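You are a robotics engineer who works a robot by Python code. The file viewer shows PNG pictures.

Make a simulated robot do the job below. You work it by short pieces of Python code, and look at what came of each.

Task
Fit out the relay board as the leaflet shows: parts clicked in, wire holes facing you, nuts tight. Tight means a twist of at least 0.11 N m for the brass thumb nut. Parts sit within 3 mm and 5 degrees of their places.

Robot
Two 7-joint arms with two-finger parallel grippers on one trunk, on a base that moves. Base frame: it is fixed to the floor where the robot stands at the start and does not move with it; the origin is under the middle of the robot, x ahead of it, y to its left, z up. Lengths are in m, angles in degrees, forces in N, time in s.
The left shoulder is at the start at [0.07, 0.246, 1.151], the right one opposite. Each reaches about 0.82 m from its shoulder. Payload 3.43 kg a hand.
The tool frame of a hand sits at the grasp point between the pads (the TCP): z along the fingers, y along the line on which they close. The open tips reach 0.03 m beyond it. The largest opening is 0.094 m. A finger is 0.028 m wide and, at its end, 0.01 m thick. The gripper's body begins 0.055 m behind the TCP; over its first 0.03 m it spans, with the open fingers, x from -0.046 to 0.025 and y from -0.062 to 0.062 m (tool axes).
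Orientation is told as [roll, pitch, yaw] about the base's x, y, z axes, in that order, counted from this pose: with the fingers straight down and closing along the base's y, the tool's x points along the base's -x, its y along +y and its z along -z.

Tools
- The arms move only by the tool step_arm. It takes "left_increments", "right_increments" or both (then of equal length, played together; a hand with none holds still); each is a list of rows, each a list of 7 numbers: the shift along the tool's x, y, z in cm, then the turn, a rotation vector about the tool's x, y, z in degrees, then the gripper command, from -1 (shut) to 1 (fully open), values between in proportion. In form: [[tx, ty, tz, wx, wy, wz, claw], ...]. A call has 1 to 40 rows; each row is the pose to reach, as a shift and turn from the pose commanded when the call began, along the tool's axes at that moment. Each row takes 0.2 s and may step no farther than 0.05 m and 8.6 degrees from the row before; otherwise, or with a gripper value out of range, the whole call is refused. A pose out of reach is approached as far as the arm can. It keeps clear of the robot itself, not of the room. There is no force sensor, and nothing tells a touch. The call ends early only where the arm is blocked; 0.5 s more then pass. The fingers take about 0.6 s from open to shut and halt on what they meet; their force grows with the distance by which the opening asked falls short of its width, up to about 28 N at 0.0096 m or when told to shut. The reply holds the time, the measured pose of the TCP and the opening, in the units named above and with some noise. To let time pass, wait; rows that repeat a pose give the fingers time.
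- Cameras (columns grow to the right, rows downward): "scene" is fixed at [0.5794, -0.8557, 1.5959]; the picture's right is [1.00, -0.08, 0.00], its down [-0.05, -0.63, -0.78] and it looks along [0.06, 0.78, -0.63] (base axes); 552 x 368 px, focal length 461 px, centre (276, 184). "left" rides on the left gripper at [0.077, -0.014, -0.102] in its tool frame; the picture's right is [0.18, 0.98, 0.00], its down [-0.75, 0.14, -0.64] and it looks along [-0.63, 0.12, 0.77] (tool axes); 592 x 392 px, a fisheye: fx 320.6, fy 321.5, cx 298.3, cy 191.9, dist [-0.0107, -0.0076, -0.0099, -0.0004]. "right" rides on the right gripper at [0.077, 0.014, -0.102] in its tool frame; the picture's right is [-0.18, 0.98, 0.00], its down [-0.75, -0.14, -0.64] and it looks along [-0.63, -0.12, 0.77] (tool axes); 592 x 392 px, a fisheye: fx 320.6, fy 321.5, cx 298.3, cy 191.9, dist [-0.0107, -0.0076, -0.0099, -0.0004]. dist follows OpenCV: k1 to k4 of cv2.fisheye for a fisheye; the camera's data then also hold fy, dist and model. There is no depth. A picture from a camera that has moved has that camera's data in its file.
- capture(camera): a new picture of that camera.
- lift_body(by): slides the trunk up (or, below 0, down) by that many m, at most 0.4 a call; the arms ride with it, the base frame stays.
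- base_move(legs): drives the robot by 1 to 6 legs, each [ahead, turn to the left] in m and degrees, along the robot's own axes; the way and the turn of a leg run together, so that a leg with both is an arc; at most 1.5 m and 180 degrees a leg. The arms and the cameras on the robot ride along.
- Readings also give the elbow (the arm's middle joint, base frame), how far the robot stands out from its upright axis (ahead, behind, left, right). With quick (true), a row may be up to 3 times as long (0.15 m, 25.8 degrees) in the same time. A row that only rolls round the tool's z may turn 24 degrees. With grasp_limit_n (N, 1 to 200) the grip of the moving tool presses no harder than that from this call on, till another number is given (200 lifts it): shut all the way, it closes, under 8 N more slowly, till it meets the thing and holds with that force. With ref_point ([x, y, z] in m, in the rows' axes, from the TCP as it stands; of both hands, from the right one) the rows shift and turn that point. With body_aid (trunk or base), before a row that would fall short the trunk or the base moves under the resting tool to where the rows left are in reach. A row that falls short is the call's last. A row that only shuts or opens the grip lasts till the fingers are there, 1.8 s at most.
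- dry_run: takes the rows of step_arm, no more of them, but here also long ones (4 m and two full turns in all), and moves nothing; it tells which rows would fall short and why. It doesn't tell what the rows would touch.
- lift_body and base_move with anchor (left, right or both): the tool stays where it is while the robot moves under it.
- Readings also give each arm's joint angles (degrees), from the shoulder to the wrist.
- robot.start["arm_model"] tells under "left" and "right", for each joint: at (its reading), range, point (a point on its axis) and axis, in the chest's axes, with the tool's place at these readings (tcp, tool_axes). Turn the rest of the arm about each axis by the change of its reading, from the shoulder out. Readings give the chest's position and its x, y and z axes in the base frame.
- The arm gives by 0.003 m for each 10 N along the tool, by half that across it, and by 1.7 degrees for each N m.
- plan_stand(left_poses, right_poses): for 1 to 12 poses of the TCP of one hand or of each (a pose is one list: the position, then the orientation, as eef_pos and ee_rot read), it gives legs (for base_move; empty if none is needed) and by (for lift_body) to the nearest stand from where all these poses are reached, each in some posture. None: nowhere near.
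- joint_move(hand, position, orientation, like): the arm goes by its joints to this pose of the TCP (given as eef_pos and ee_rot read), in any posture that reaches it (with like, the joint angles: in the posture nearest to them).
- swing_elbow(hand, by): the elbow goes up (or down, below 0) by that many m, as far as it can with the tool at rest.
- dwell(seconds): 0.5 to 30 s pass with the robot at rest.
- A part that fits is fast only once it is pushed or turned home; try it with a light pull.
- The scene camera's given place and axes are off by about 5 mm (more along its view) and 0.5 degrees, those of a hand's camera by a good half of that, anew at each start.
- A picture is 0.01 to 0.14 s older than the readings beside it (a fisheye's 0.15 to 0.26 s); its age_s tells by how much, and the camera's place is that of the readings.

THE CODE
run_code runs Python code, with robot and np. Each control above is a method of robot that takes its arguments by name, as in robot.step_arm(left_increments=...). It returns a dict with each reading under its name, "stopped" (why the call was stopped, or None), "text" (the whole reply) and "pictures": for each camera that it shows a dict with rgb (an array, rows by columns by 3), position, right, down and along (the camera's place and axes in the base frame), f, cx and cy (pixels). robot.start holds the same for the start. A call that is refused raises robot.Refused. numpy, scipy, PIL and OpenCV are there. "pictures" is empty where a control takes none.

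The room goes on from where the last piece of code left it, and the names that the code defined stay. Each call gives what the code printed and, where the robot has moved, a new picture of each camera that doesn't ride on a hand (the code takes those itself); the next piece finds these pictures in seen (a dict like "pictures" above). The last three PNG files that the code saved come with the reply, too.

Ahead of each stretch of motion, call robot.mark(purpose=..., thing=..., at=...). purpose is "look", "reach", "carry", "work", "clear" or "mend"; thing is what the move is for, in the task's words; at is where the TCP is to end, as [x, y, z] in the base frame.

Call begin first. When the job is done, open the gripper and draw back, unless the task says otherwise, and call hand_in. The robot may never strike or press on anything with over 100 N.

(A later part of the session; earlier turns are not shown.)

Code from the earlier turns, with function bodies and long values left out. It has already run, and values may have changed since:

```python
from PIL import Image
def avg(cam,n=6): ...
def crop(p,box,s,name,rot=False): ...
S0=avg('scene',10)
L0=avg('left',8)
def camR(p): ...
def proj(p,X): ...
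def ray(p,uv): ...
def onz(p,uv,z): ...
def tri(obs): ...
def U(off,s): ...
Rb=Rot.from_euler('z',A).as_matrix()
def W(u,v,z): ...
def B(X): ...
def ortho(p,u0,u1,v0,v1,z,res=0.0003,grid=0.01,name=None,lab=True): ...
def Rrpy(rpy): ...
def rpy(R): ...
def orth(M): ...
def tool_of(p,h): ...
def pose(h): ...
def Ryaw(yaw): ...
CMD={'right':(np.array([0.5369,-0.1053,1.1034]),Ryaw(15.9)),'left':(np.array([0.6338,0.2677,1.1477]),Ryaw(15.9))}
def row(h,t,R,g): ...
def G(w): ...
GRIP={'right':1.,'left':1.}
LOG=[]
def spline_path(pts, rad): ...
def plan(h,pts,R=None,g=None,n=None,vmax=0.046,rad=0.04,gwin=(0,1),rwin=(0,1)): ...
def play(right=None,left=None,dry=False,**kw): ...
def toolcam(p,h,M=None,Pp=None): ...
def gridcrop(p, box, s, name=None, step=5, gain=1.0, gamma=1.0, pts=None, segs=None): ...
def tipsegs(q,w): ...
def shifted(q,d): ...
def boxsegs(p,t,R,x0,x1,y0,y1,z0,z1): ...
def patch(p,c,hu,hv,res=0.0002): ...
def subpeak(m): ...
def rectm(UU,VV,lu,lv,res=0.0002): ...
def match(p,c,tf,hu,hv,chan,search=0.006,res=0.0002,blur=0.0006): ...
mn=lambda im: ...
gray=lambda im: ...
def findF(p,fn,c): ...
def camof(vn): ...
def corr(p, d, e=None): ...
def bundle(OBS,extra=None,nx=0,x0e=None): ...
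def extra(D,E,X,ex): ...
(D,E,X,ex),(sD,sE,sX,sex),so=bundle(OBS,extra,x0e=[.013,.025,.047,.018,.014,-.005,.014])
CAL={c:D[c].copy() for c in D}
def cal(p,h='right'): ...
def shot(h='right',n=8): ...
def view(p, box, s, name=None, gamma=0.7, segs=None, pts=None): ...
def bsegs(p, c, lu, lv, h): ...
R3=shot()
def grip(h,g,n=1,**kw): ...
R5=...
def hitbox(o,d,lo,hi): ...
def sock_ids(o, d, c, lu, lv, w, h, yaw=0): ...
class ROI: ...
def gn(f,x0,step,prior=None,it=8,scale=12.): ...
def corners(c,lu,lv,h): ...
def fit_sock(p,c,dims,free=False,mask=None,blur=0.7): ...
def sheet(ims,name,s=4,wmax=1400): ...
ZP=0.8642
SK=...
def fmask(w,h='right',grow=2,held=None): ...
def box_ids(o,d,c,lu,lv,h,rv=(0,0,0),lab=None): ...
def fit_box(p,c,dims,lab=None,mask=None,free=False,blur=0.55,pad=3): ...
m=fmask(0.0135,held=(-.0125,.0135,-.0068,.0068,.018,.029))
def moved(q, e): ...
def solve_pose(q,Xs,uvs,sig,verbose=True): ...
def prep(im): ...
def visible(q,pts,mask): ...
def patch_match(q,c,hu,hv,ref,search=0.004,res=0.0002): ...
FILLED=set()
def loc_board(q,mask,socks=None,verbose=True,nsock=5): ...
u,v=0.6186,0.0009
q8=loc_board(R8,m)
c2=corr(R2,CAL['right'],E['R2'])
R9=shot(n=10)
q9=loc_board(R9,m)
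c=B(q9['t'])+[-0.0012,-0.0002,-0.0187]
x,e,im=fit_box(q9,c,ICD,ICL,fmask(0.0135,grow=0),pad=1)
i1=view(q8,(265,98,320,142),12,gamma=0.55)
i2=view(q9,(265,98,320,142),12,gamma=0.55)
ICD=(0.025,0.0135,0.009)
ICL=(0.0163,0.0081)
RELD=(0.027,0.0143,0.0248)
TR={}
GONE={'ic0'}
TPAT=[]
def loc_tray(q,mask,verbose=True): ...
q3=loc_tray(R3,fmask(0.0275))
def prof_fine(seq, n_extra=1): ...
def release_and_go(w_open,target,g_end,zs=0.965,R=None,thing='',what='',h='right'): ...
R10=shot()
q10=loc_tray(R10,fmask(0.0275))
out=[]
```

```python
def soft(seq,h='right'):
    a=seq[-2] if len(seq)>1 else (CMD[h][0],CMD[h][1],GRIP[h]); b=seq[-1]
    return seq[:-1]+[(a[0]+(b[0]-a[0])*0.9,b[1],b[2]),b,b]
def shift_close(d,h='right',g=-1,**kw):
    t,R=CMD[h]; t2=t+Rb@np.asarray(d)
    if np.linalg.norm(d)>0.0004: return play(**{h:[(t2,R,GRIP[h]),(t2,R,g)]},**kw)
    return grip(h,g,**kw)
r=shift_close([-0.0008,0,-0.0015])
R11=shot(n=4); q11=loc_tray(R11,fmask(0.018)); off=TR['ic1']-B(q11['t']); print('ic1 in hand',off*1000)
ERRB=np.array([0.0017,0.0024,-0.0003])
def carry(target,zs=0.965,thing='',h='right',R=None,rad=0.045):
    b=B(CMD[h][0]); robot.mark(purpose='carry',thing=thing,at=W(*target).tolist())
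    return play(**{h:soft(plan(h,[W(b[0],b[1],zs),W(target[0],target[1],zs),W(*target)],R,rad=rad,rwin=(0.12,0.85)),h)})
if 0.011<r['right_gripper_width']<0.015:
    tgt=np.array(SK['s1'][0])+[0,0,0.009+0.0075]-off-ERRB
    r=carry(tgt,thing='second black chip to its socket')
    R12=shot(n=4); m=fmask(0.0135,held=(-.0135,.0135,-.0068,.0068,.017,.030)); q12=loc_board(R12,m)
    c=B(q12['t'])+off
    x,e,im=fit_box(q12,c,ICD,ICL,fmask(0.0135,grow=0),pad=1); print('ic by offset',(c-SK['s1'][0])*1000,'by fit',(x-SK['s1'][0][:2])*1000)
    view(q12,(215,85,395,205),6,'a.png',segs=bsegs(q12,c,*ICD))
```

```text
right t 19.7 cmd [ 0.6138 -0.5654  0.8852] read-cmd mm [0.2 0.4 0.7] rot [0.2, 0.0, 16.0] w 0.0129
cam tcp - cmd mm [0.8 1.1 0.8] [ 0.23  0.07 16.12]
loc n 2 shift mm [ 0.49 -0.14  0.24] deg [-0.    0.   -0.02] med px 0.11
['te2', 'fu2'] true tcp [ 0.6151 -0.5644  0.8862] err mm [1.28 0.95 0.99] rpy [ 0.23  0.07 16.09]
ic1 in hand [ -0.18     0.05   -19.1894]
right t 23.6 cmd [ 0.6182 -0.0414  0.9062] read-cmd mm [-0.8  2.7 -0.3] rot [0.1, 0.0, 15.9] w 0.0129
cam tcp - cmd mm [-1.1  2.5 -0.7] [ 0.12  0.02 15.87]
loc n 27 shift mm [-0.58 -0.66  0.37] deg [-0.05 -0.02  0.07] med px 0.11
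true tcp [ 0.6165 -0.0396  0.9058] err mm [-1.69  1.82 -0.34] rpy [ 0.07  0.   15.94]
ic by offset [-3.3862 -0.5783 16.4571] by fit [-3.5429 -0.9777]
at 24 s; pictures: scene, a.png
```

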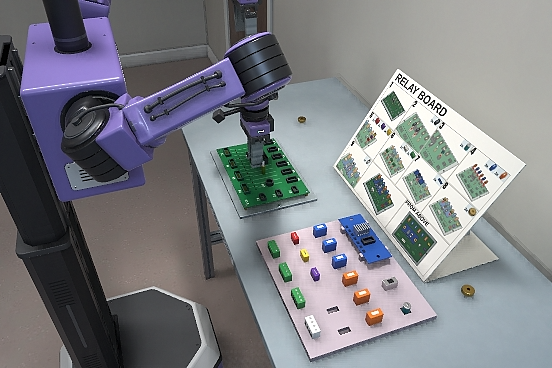

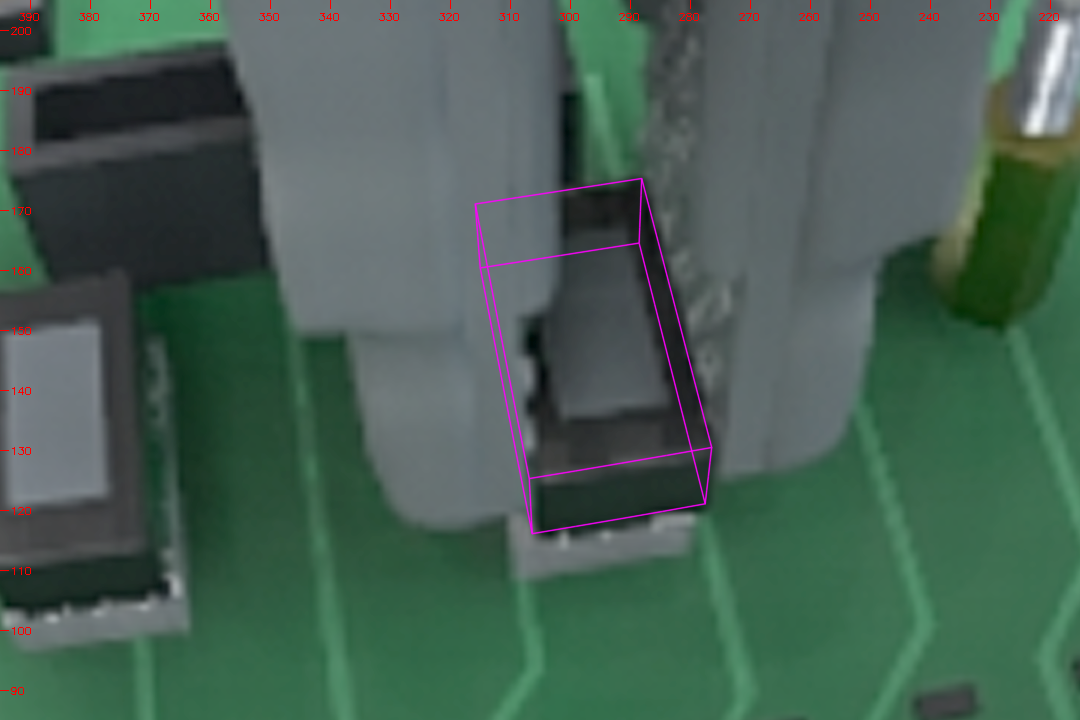

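```python
YC=-0.00038
def nudge(d,h='right'):
    t,R=CMD[h]; t2=t+Rb@np.asarray(d); return play(**{h:[(t2,R,GRIP[h])]*2})
def zerr(r,h='right'): return r[h+'_eef_pos'][2]-CMD[h][0][2]
def press(dz,d=(0,0),over=0.008,h='right',what=''):
    # dz: way left to the seat
    t,R=CMD[h]; t=t+Rb@np.array([d[0],d[1],0]); g=GRIP[h]; seat=t[2]-dz
    robot.mark(purpose='work',thing=what+': press home',at=[t[0],t[1],seat])
    zs=([t[2]] if np.hypot(*d)>0.0003 else [])+list(np.linspace(t[2],seat-over,5)[1:])+[seat-over]
    r=play(**{h:[(np.array([t[0],t[1],z]),R,g) for z in zs]}); return r,seat
def pull(seat,up=0.0022,h='right',what=''):
    t,R=CMD[h]; robot.mark(purpose='work',thing=what+': light pull',at=[t[0],t[1],seat])
    return play(**{h:[(np.array([t[0],t[1],z]),R,GRIP[h]) for z in (seat,seat+up,seat+up)]})
r=nudge([0.0035,0.00095,-0.0005])
R13=shot(n=4); q13=loc_board(R13,m); c=B(q13['t'])+off
x,e,im=fit_box(q13,c,ICD,ICL,fmask(0.0135,grow=0),pad=1); d=x-SK['s1'][0][:2]; print('by fit',d*1000,'top',c[2])
if np.abs(d).max()<0.0012:
    z0=r['right_eef_pos'][2]; dz=c[2]-(SK['s1'][0][2]+0.009)
    r,seat=press(dz,-d,over=0.006,what='second black chip'); print('went down',(z0-r['right_eef_pos'][2])*1000,'of',dz*1000)
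    q14=loc_board(shot(n=4),m); print('top above rim',(B(q14['t'])[2]+off[2]-SK['s1'][0][2])*1000)
    view(q14,(215,85,395,205),6,'a.png')
```

```text
right t 24.1 cmd [ 0.6217 -0.0404  0.9057] read-cmd mm [-0.7  0.9  1.2] rot [0.0, 0.2, 16.0] w 0.0129
cam tcp - cmd mm [-0.8  0.8 -0.7] [ 0.12  0.15 15.92]
loc n 26 shift mm [-3.25  0.99 -0.38] deg [-0.05 -0.14  0.  ] med px 0.11
true tcp [ 0.6179 -0.0387  0.9048] err mm [-3.81  1.76 -0.9 ] rpy [ 0.08  0.01 15.92]
by fit [-2.3807 -0.0757] top 0.8855976226454648
at 24 s; pictures: scene
```

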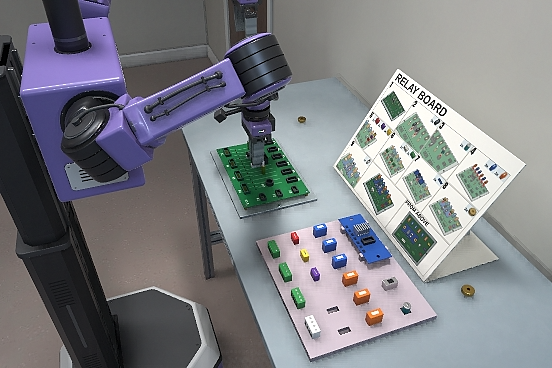

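```python
r=robot.dwell(seconds=0.5); print(r['time'],(B(r['right_eef_pos'])-B(CMD['right'][0]))*1000,r['right_joint angles'],LOG[-1]['right_joint angles'],LOG[-2]['right_joint angles'])
R13=shot(n=4); q13=loc_board(R13,m); c=B(q13['t'])+off
x,e,im=fit_box(q13,c,ICD,ICL,fmask(0.0135,grow=0),pad=1); d=x-SK['s1'][0][:2]; print('by fit',d*1000,'top',c[2])
view(q13,(215,85,395,205),6,'a.png')
```

```text
24.6 [-0.568   0.8825  1.2106] [117.2, 12.6, 54.8, 106.1, -50.1, -67.4, 97.1] [117.1, 12.6, 54.8, 106.1, -50.0, -67.4, 97.0] [117.4, 12.9, 54.8, 107.0, -50.5, -67.1, 97.7]
cam tcp - cmd mm [-0.7  0.8 -0.7] [ 0.12  0.09 15.93]
loc n 26 shift mm [-0.23  1.35 -0.23] deg [-0.14 -0.02  0.01] med px 0.13
true tcp [ 0.6208 -0.0385  0.9048] err mm [-0.89  1.96 -0.9 ] rpy [-0.02  0.06 15.94]
by fit [0.5922 0.0595] top 0.885598993747995
at 25 s; pictures: scene, a.png
```

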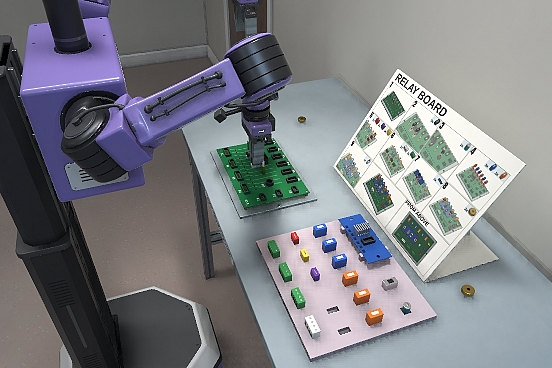

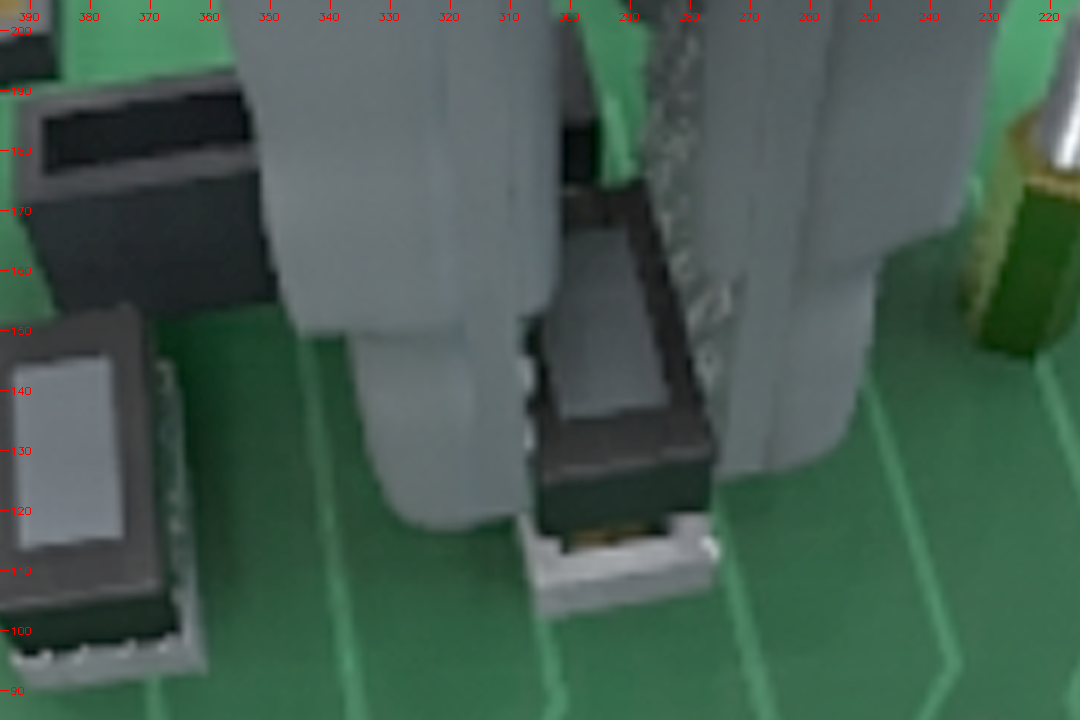

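```python
z0=r['right_eef_pos'][2]; dz=c[2]-(SK['s1'][0][2]+0.009)
r,seat=press(dz,-d*0.8,over=0.006,what='second black chip'); print('went down',(z0-r['right_eef_pos'][2])*1000,'of',dz*1000)
q14=loc_board(shot(n=3),m); top=(B(q14['t'])[2]+off[2]-SK['s1'][0][2]); print('top above rim',top*1000)
if top<0.0102:
    r=pull(seat,up=0.0018,what='second black chip')
    q15=loc_board(shot(n=3),m); print('top above rim',(B(q15['t'])[2]+off[2]-SK['s1'][0][2])*1000)
    view(q15,(215,85,395,205),6,'a.png')
```

```text
right t 25.9 cmd [ 0.6213 -0.0405  0.8933] read-cmd mm [-0.6  0.6  6.6] rot [0.1, -0.2, 16.0] w 0.0129
went down 7.000000000000006 of 6.398993747995019
cam tcp - cmd mm [-0.9  1.2  5.9] [ 0.1  -0.19 16.01]
loc n 26 shift mm [ 0.47  0.87 -0.4 ] deg [-0.04  0.12 -0.06] med px 0.11
true tcp [ 0.6206 -0.0385  0.8987] err mm [-0.65  1.93  5.39] rpy [ 0.06 -0.07 15.95]
top above rim 9.293433262910211
right t 26.6 cmd [ 0.6213 -0.0405  0.9011] read-cmd mm [-0.5  0.6 -1.1] rot [0.0, -0.1, 16.0] w 0.0129
cam tcp - cmd mm [-0.8  1.2 -1.7] [ 0.03 -0.04 16.  ]
loc n 25 shift mm [ 0.35  0.83 -0.61] deg [-0.    0.06 -0.06] med px 0.09
true tcp [ 0.6207 -0.0385  0.8987] err mm [-0.59  1.93 -2.44] rpy [ 0.03  0.02 15.95]
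top above rim 9.265168309194216
at 27 s; pictures: scene, a.png
```

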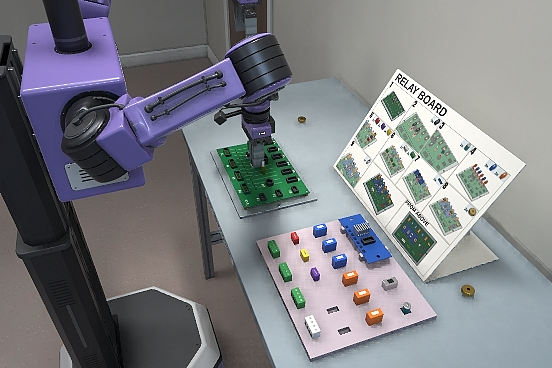

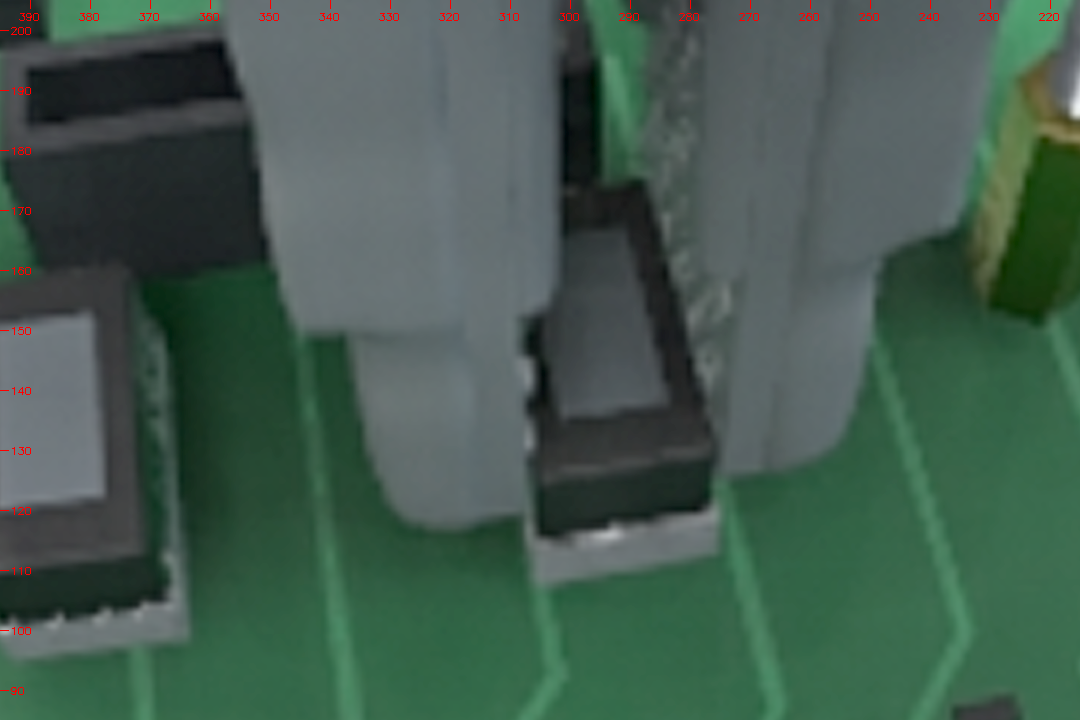

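```python
FILLED.add('s1')
Sc=corr(S0,CAL['scene']); Lc=corr(L0,CAL['left'],E['L0'])
i1=gridcrop(S0,(392,292,422,322),18); i2=gridcrop(L0,(44,198,74,228),18)
Image.fromarray(np.hstack([i1,i2])).save('a.png')
def cyl_hit(o,d,c,r,h):
    # c = centre of the top; returns t and face (1 side, 2 top)
    o=o-c; a=d[...,0]**2+d[...,1]**2; b=o[0]*d[...,0]+o[1]*d[...,1]; cc=o[0]**2+o[1]**2-r*r; di=b*b-a*cc; sq=np.sqrt(np.maximum(di,0))
    t1=(-b-sq)/a; t2=(-b+sq)/a; tz0=(0-o[2])/d[...,2]; tz1=(-h-o[2])/d[...,2]
    tn=np.maximum(t1,tz0); tf=np.minimum(t2,tz1); hit=(di>0)&(tn<tf)
    return np.where(hit,tn,np.inf),np.where(t1>tz0,1,2),tf,np.where(t2<tz1,1,2)
def rsock_ids(o,d,c,r,w,h):
    t,f,_,_=cyl_hit(o,d,c,r,h); hit=np.isfinite(t); ids=np.where(hit,f,0); Pp=o-c+d*np.where(hit,t,0)[...,None]
    inn=hit&(f==2)&(np.hypot(Pp[...,0],Pp[...,1])<r-w); _,_,tx,f2=cyl_hit(o,d,c,r-w,h)
    return np.where(inn,2+f2,ids)
def fit_rsock(p,c,dims,mask=None,free=False):
    ro=ROI(p,corners(c,2*dims[0],2*dims[0],dims[2])@Rb.T,mask=mask,pad=1)
    ids=lambda x:rsock_ids(ro.o,ro.d,np.array([x[0],x[1],c[2]]),*(x[2:] if free else dims))
    x,e=gn(lambda x:ro.res(ids(x),5,.55),list(c[:2])+(list(dims) if free else []),0.00015)
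    return x,e,ro.res(ids(x),5,.55,img=True)
ims=[]
for nm,q in (('R5',R5),('q13',q13),('q15',q15),('L0',Lc)):
  for z in (0.8722,0.8742):
    x,e,im=fit_rsock(q,(0.627,-0.125,z),(0.0102,0.0025,z-ZP),free=True); print(nm,z,x*1000,e); ims.append(im)
sheet(ims,'b.png')
view(q15,(0,0,592,392),2,'c.png',gamma=1)
```

```text
R5 0.8722 [ 627.9183 -126.6821   10.4382    2.862    10.1474] 5.524907955925931
R5 0.8742 [ 626.8075 -124.845    10.331     2.8721   10.0007] 6.012324817957504
q13 0.8722 [ 628.0694 -126.3076   10.498     2.8613   10.1905] 5.014113382429889
q13 0.8742 [ 626.8348 -124.8067   10.3669    2.851     9.9522] 5.34221258396138
q15 0.8722 [ 628.094  -126.3474   10.4822    2.8615   10.0509] 4.883056345781265
q15 0.8742 [ 626.7896 -124.791    10.3467    2.8514    9.9022] 5.226324054101087
L0 0.8722 [ 627.9461 -125.9013   10.4453    3.1397    9.1013] 7.724154462072504
L0 0.8742 [ 626.8117 -125.3211   10.3932    3.181     9.0987] 7.909212161482226
at 27 s; pictures: a.png, b.png, c.png
```

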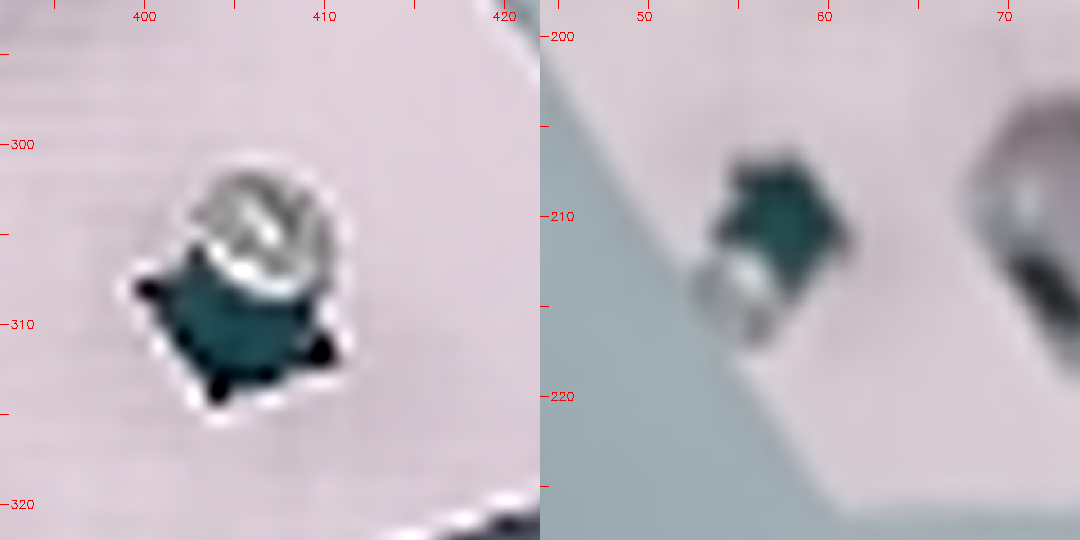

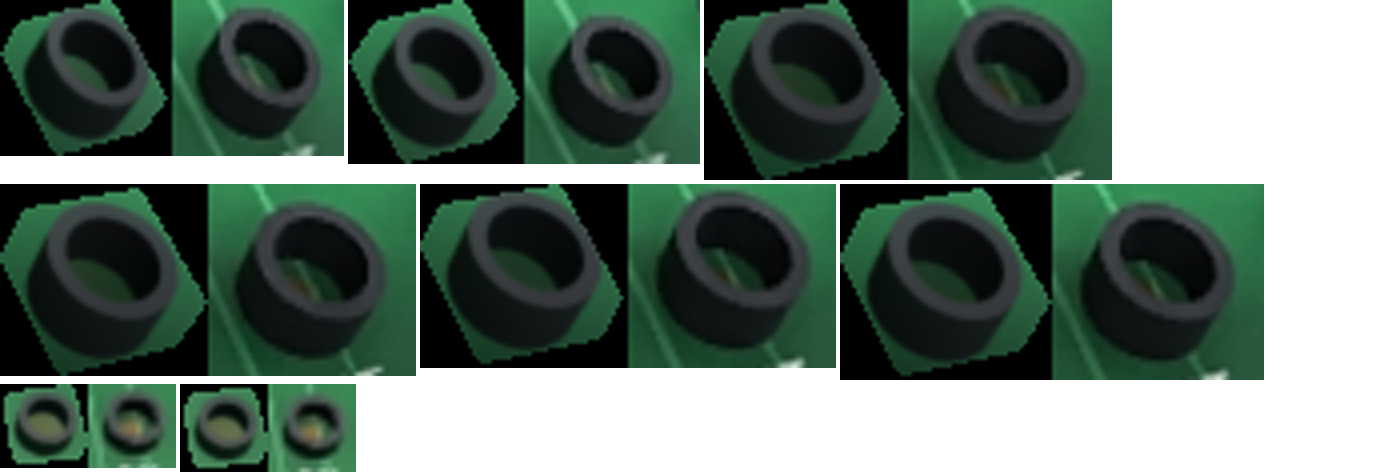

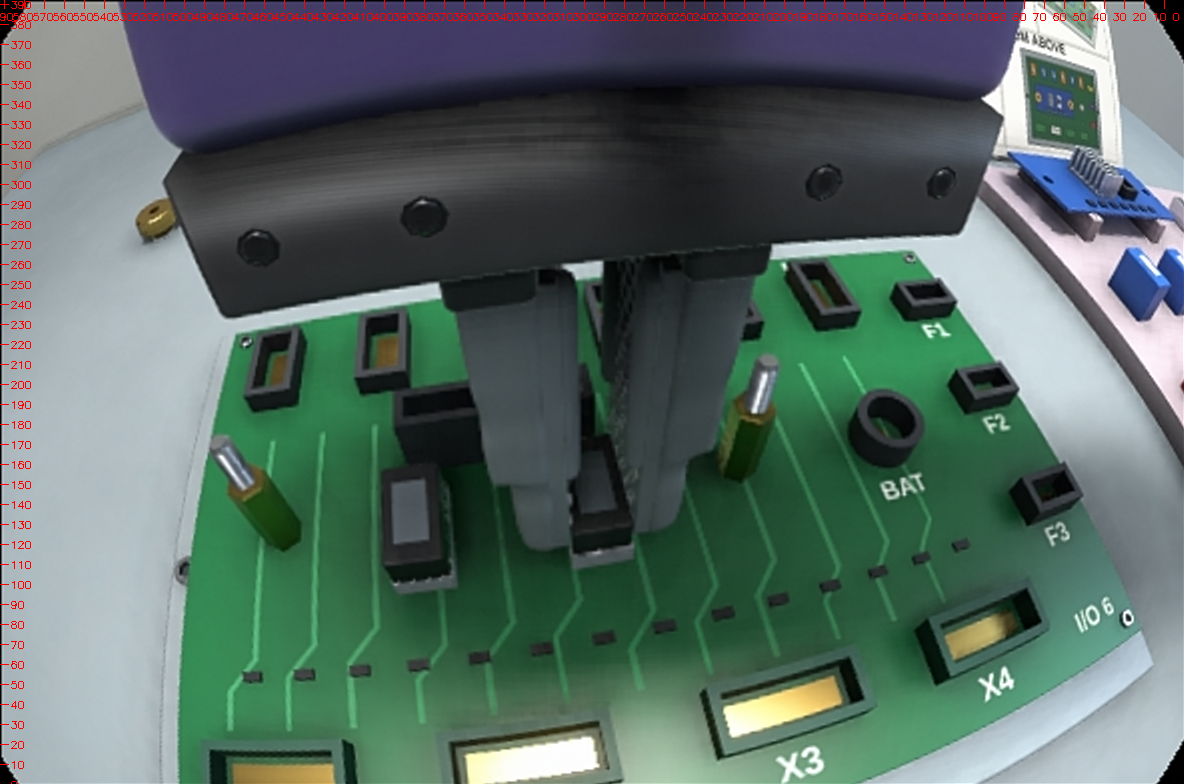

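```python
BAT=((0.6268,-0.1248,0.8742),(0.01035,0.00285,0.010))
Y,e=tri([(Sc,np.array([406.8,304.8])),(Lc,np.array([55,214.3]))]); print(B(Y),e)
print(B(onz(Sc,np.array([[400.2,308.0],[404.1,313.8],[410,311.7]]),0.8575)))
cell=B(Y)
def soft(seq,h='right',hold=2):
    a=seq[-2] if len(seq)>1 else (CMD[h][0],CMD[h][1],GRIP[h]); b=seq[-1]
    return seq[:-1]+[(a[0]+(b[0]-a[0])*0.92,b[1],b[2])]+[b]*(1+hold)
def release_and_go(w_open,target,g_end,zs=0.965,R=None,thing='',what='',h='right',hold=2,via=None):
    t,_=CMD[h]; b=B(t)
    robot.mark(purpose='clear',thing=what,at=W(b[0],b[1],zs).tolist())
    grip(h,G(w_open))
    robot.mark(purpose='reach',thing=thing,at=W(*target).tolist())
    seq=plan(h,[W(b[0],b[1],zs)]+[W(*x) for x in (via or [])]+[W(target[0],target[1],zs),W(*target)],R,g_end,rad=0.045,gwin=(0.25,0.6),rwin=(0.12,0.85))
    return play(**{h:soft(seq,h,hold)})
assert abs(cell[0]-0.738)<0.006 and 0.868<cell[2]<0.885
r=release_and_go(0.021,cell+[-0.001,-0.001,0.015],G(0.03),thing='round cell on the tray',what='second black chip')
R16=shot(n=4); view(R16,(215,85,395,225),6,'a.png'); view(R16,(0,0,592,392),2,'b.png',gamma=1)
```

```text
[ 0.745  -0.5646  0.8724] [array([-0.1743,  0.1549]), array([0.0444, 0.2028])]
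[[ 0.7383 -0.5578  0.8575]
 [ 0.7381 -0.5717  0.8575]
 [ 0.7513 -0.5715  0.8575]]
Traceback (most recent call last):
  File "code34", line 16, in <module>
    assert abs(cell[0]-0.738)<0.006 and 0.868<cell[2]<0.885
           ^^^^^^^^^^^^^^^^^^^^^^^^^^^^^^^^^^^^^^^^^^^^^^^^
AssertionError
at 27 s; pictures: none, as the robot has not moved
```

```python
cell=np.array([0.7448,-0.5647,0.873])
r=release_and_go(0.021,cell+[-0.001,-0.001,0.016],G(0.03),thing='round cell on the tray',what='second black chip')
R16=shot(n=4); view(R16,(215,85,395,225),6,'a.png'); view(R16,(0,0,592,392),2,'b.png',gamma=1)
```

```text
right t 27.3 cmd [ 0.6213 -0.0405  0.9011] read-cmd mm [-0.3  1.6 -2.3] rot [-0.1, 0.0, 16.0] w 0.0208
right t 31.4 cmd [ 0.7438 -0.5657  0.889 ] read-cmd mm [ 1.9  1.5 -2.1] rot [0.0, -0.3, 16.1] w 0.0298
cam tcp - cmd mm [-0.   1.4  0.1] [ 0.13 -0.17 16.09]
at 31 s; pictures: scene, a.png, b.png
```

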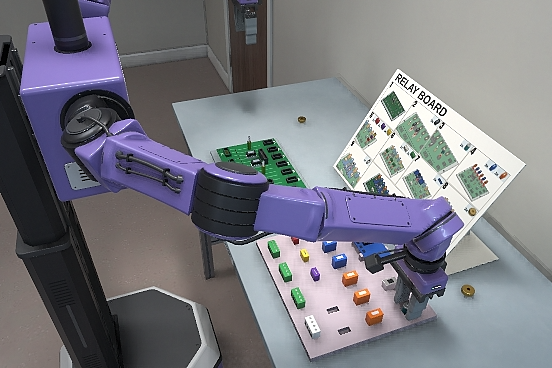

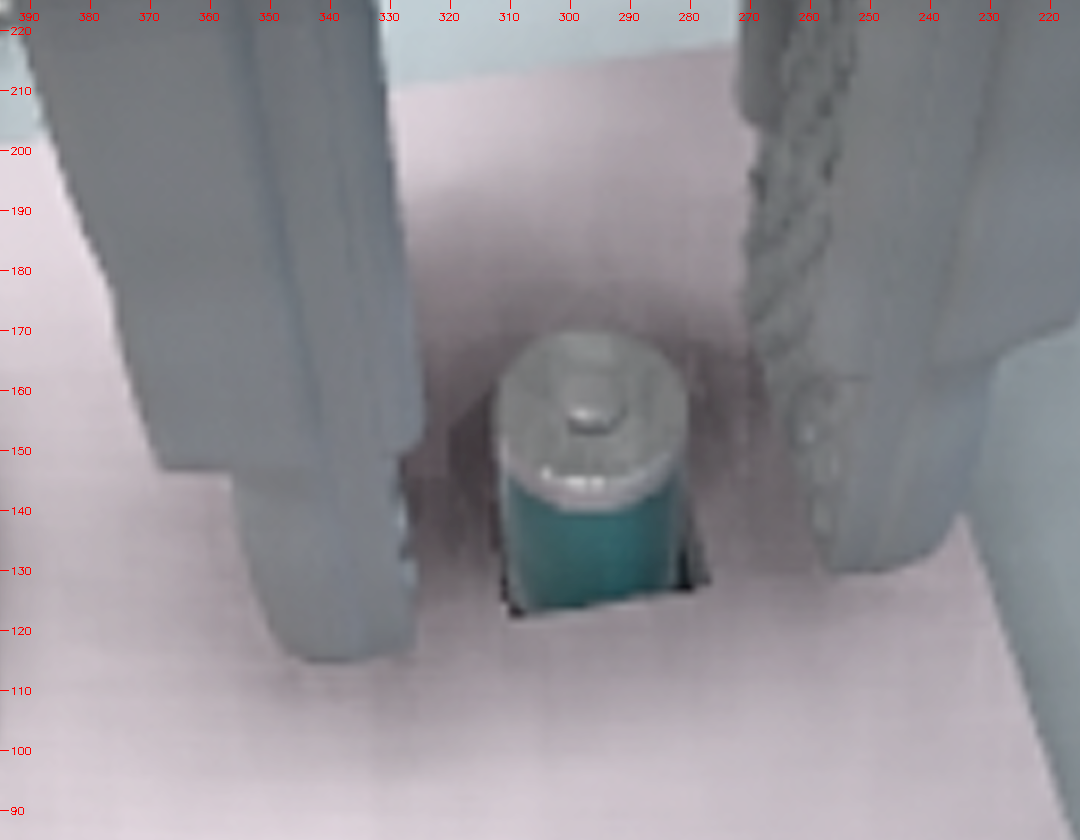

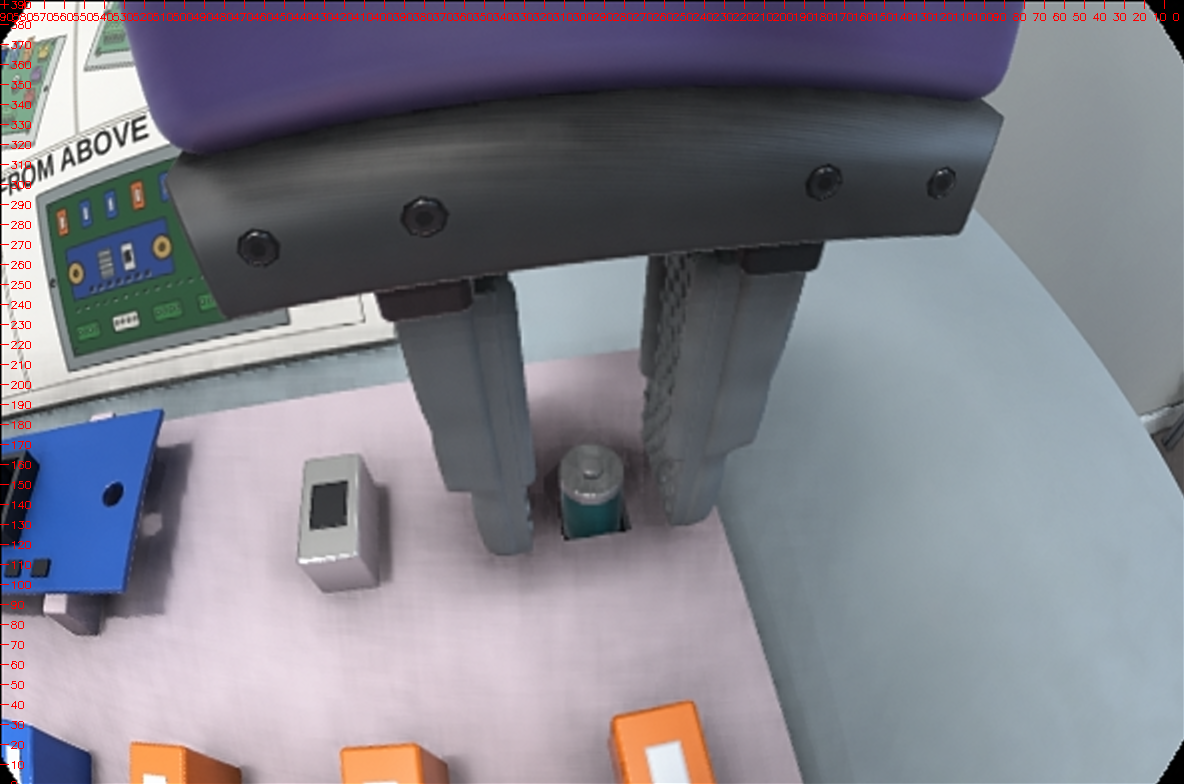

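```python
print(B(onz(R16,np.array([[310.3,122.2],[276.4,128.0]]),0.8575)),B(R16['t']))
def cell_ids(o,d,c,r,hs,hb,zcut=None):
    t,f,_,_=cyl_hit(o,d,c,r,hb); hit=np.isfinite(t); z=(o+d*np.where(hit,t,0)[...,None])[...,2]
    ids=np.where(hit,np.where(f==2,1,np.where(z>c[2]-hs,2,3)),0)
    t2,f2,_,_=cyl_hit(o,d,c+[0,0,0.001],0.0022,0.001); return np.where(np.isfinite(t2),3+f2,ids)
def fit_cell(p,c,r=0.007,hs=0.003,hb=0.012,mask=None,free=True):
    ro=ROI(p,corners(c,2*r,2*r,hb*0.5)@Rb.T,mask=mask,pad=1)
    ids=lambda x:cell_ids(ro.o,ro.d,np.array([x[0],x[1],c[2]]),x[2] if free else r,x[3] if free else hs,0.03)
    x,e=gn(lambda x:ro.res(ids(x),6,.55),list(c[:2])+([r,hs] if free else []),0.00015)
    return x,e,ro.res(ids(x),6,.55,img=True)
ims=[]
for z in (0.872,0.875):
    c=B(onz(R16,np.array([296.3,157.5]),z)); x,e,im=fit_cell(R16,c,mask=fmask(0.03)); print(z,x*1000,e); ims.append(im)
robot.mark(purpose='reach',thing='round cell on the tray',at=CMD['right'][0].tolist())
r=grip('right',-1)
R17=shot(n=4); view(R17,(215,85,395,225),6,'a.png'); sheet(ims,'b.png',8)
```

```text
[[ 0.7363 -0.5564  0.8575]
 [ 0.7364 -0.5729  0.8575]] [ 0.7438 -0.5643  0.8891]
0.872 [ 745.9452 -564.731     6.9634    4.5248] 9.332038126460942
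0.875 [ 743.8639 -564.3128    6.8041    4.2781] 9.555531632394272
right t 32.0 cmd [ 0.7438 -0.5657  0.889 ] read-cmd mm [ 1.9  1.4 -2.1] rot [0.0, -0.3, 16.1] w 0.013
cam tcp - cmd mm [0.1 1.4 0.1] [ 0.13 -0.18 16.08]
at 32 s; pictures: scene, a.png, b.png
```

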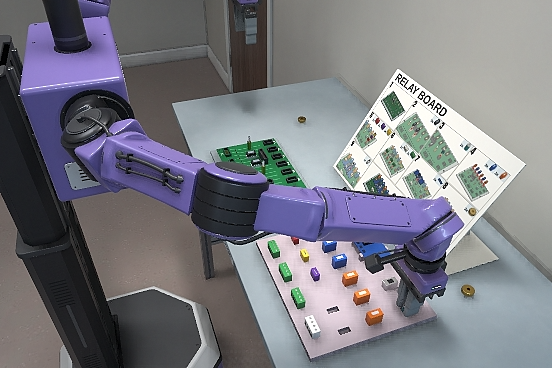

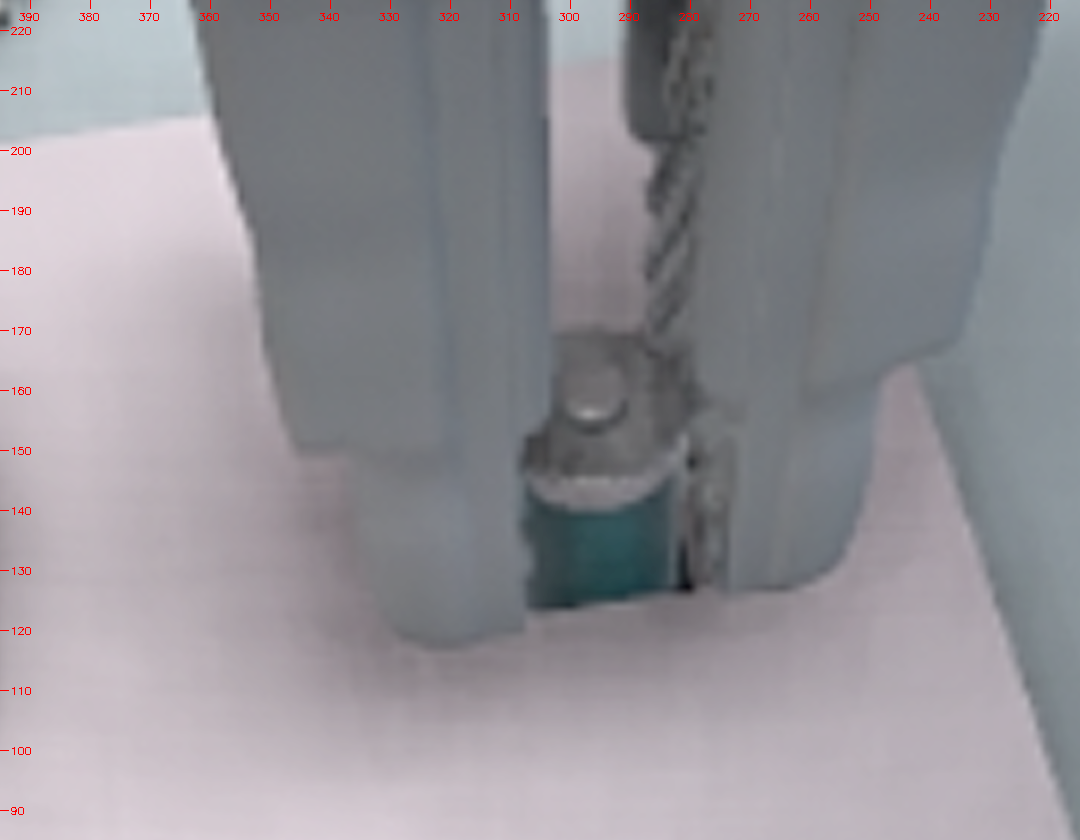

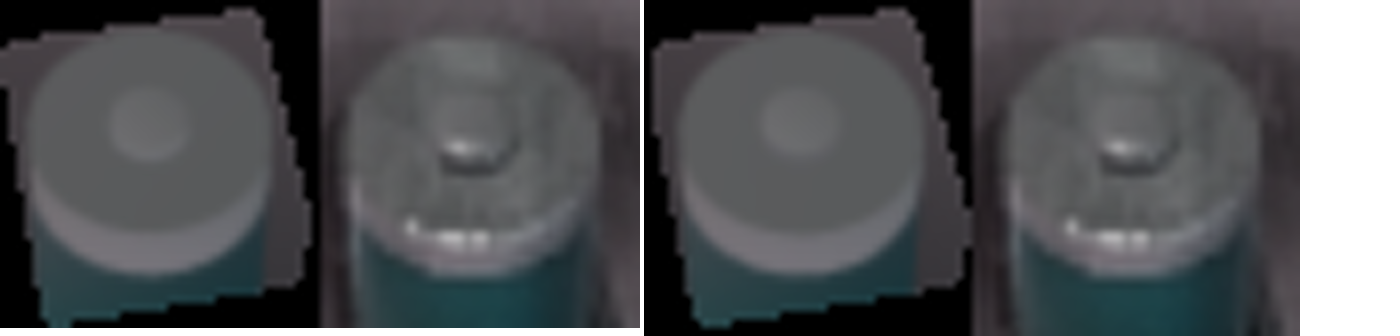

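```python
off=np.array([0.0006,-0.0003,-0.0147]); ERRB=np.array([0.0,0.0018,-0.0005])
r=carry(np.array(BAT[0])+[0,0,0.030]-off-ERRB,thing='round cell to the BAT socket')
R18=shot(n=4); m=fmask(0.0135,held=(-.009,.008,-.0072,.0072,.012,.043)); q18=loc_board(R18,m)
c=B(q18['t'])+off; print('cell-socket',(c-BAT[0])*1000)
def circ(p,c,r): a=np.linspace(0,2*np.pi,40); return proj(p,(np.asarray(c)+np.stack([r*np.cos(a),r*np.sin(a),0*a],-1))@Rb.T)
i1=view(q18,(255,85,335,185),8); i2=view(q18,(255,85,335,185),8,segs=[circ(q18,c,.00685),circ(q18,c-[0,0,.026],.00685),circ(q18,BAT[0],.01035),circ(q18,BAT[0],.0076)])
Image.fromarray(np.hstack([i1,i2])).save('a.png')
```

```text
right t 35.5 cmd [ 0.6262 -0.1263  0.9194] read-cmd mm [ 0.9 -1.4 -2. ] rot [0.0, 0.0, 16.1] w 0.013
cam tcp - cmd mm [ 1.2  0.3 -1.4] [ 0.06  0.03 16.01]
loc n 19 shift mm [-1.17  0.66 -0.13] deg [-0.22  0.   -0.03] med px 0.25
true tcp [ 0.6262 -0.1258  0.918 ] err mm [-0.03  0.48 -1.43] rpy [-0.16  0.04 15.98]
cell-socket [-0.0335 -1.3195 29.0668]
at 36 s; pictures: scene, a.png
```

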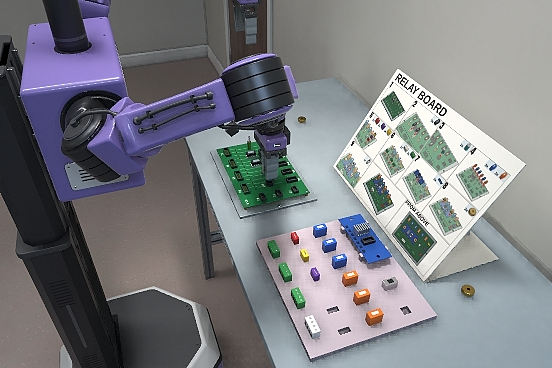

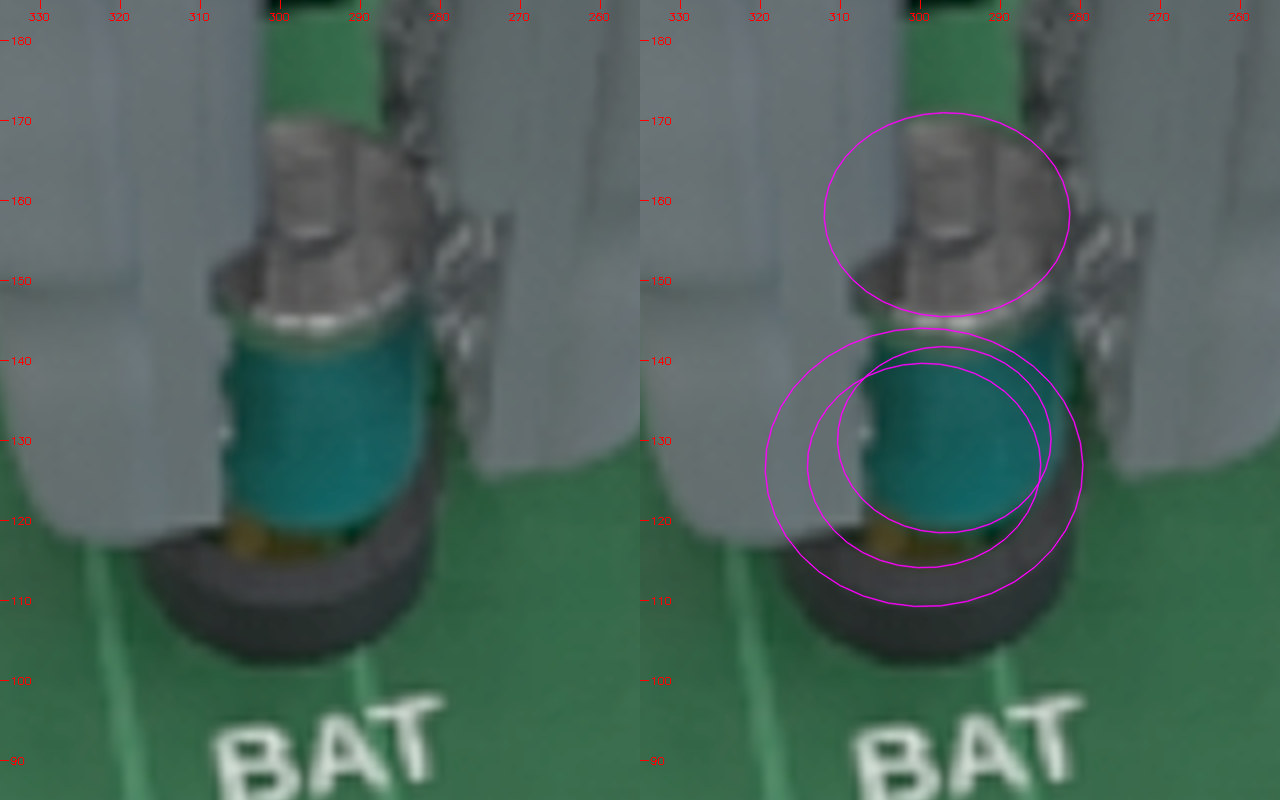

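```python
def press(dz,d=(0,0),over=0.006,h='right',what='',gap=0.002):
    t,R=CMD[h]; t=t+Rb@np.array([d[0],d[1],0]); g=GRIP[h]; seat=t[2]-dz
    robot.mark(purpose='work',thing=what+': press home',at=[t[0],t[1],seat])
    zs=([t[2]-gap*0.2,t[2]-gap*0.8] if np.hypot(*d)>0.0006 else [t[2]-gap*0.6])
    n=int(np.ceil((zs[-1]-(seat-over))/0.0045))
    zs+=list(np.linspace(zs[-1],seat-over,n+1)[1:])+[seat-over]
    r=play(**{h:[(np.array([t[0],t[1],z]),R,g) for z in zs]}); return r,seat
z0=B(q18['t'])[2]
r,seat=press(0.0136,(0.0003,0.0014),what='round cell',gap=0.003)
q19=loc_board(shot(n=3),m); print('went down',(z0-B(q19['t'])[2])*1000)
view(q19,(235,85,355,185),8,'a.png')
```

```text
right t 37.2 cmd [ 0.6265 -0.1249  0.8998] read-cmd mm [ 0.9 -0.2  4.7] rot [-0.1, -0.1, 16.1] w 0.013
cam tcp - cmd mm [0.8 0.8 4.7] [-0.22 -0.01 16.23]
loc n 17 shift mm [-0.34  0.11 -0.48] deg [-0.03  0.   -0.19] med px 0.23
true tcp [ 0.6269 -0.1243  0.904 ] err mm [0.36 0.61 4.18] rpy [-0.25 -0.   16.04]
went down 13.983805281067907
at 37 s; pictures: scene, a.png
```

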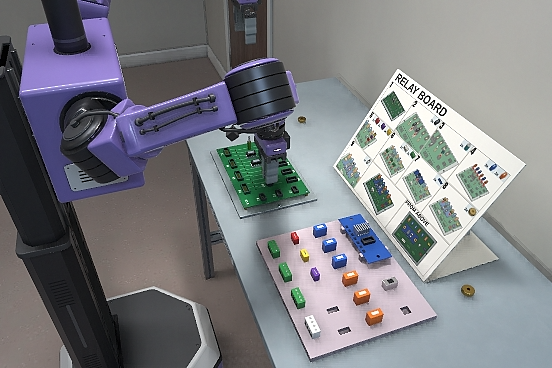

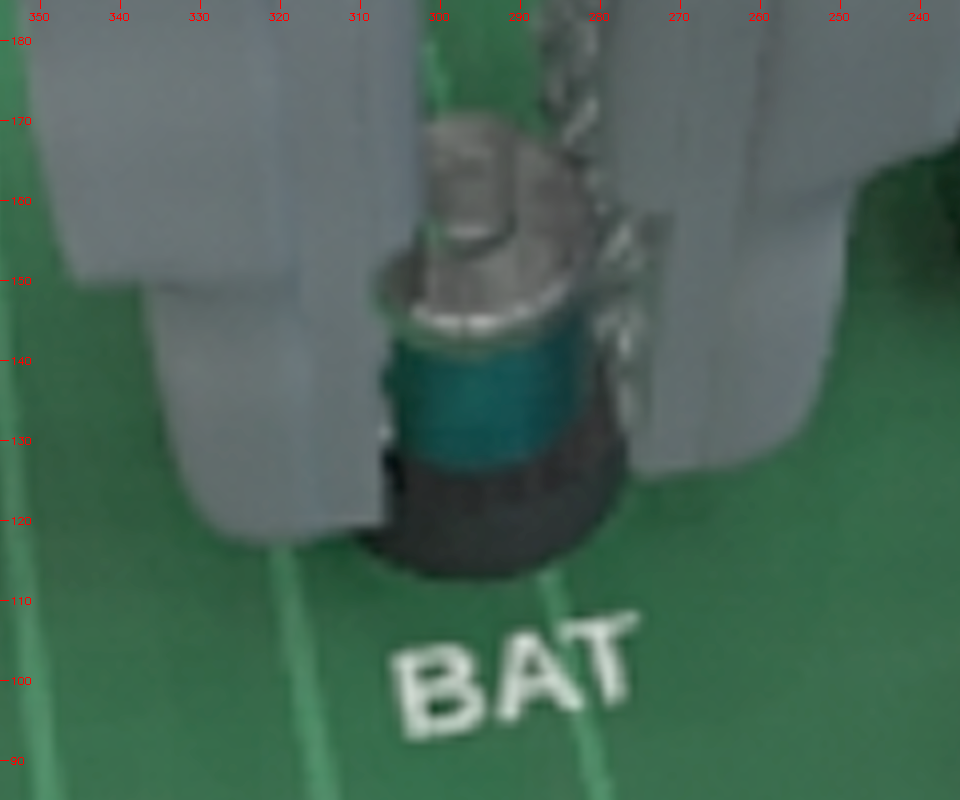

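```python
def check_pull(seat,mask,ztop_before,what,up=0.0018,h='right'):
    r=pull(seat,up=up,what=what,h=h); q=loc_board(shot(n=3),mask)
    rise=B(q['t'])[2]-ztop_before; print('rise under pull mm',round(rise*1000,2),'pull mm',round(-q['err'][2]*1000,2)); return q,rise
q20,rise=check_pull(seat-0.0004,m,B(q19['t'])[2],'round cell')
assert rise<0.0006
GONE|={'ic1'}
ERRT=np.array([0.0008,0.0011,-0.0003])
r=release_and_go(0.021,TR['rel3']+[0,0,0.012]-ERRT,G(0.028),thing='orange relay on the tray',what='round cell',hold=1)
R21=shot(n=4); q21=loc_tray(R21,fmask(0.028)); print('in hand',(TR['rel3']-B(q21['t']))*1000)
view(q21,(215,85,395,225),6,'a.png',segs=bsegs(q21,TR['rel3'],*RELD)); view(q21,(0,0,592,392),2,'b.png',gamma=1)
```

```text
right t 37.9 cmd [ 0.6265 -0.1249  0.9072] read-cmd mm [ 1.  -0.3 -2.7] rot [0.0, 0.0, 16.1] w 0.013
cam tcp - cmd mm [ 0.8  0.6 -2.8] [-0.09  0.08 16.22]
loc n 16 shift mm [-0.23  0.23 -0.36] deg [-0.06  0.04 -0.19] med px 0.2
true tcp [ 0.6269 -0.1244  0.904 ] err mm [ 0.45  0.51 -3.18] rpy [-0.15  0.12 16.03]
rise under pull mm 0.04 pull mm 3.18
right t 38.5 cmd [ 0.6265 -0.1249  0.9072] read-cmd mm [1.5 0.5 0.1] rot [-0.1, 0.0, 16.1] w 0.021
right t 41.4 cmd [ 0.6737 -0.4696  0.8951] read-cmd mm [-0.3 -0.1 -0.8] rot [0.1, 0.0, 16.1] w 0.0282
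cam tcp - cmd mm [-0.6  0.9 -1.1] [ 0.08  0.02 16.14]
loc n 5 shift mm [0.66 0.63 2.25] deg [-0.03 -0.   -0.06] med px 0.11
['rel0', 'rel1', 'rel2', 'rel3', 'rel5'] true tcp [ 0.6737 -0.4682  0.8963] err mm [0.01 1.34 1.21] rpy [ 0.05  0.02 16.08]
in hand [  0.7922  -0.2441 -13.5107]
at 41 s; pictures: scene, a.png, b.png
```

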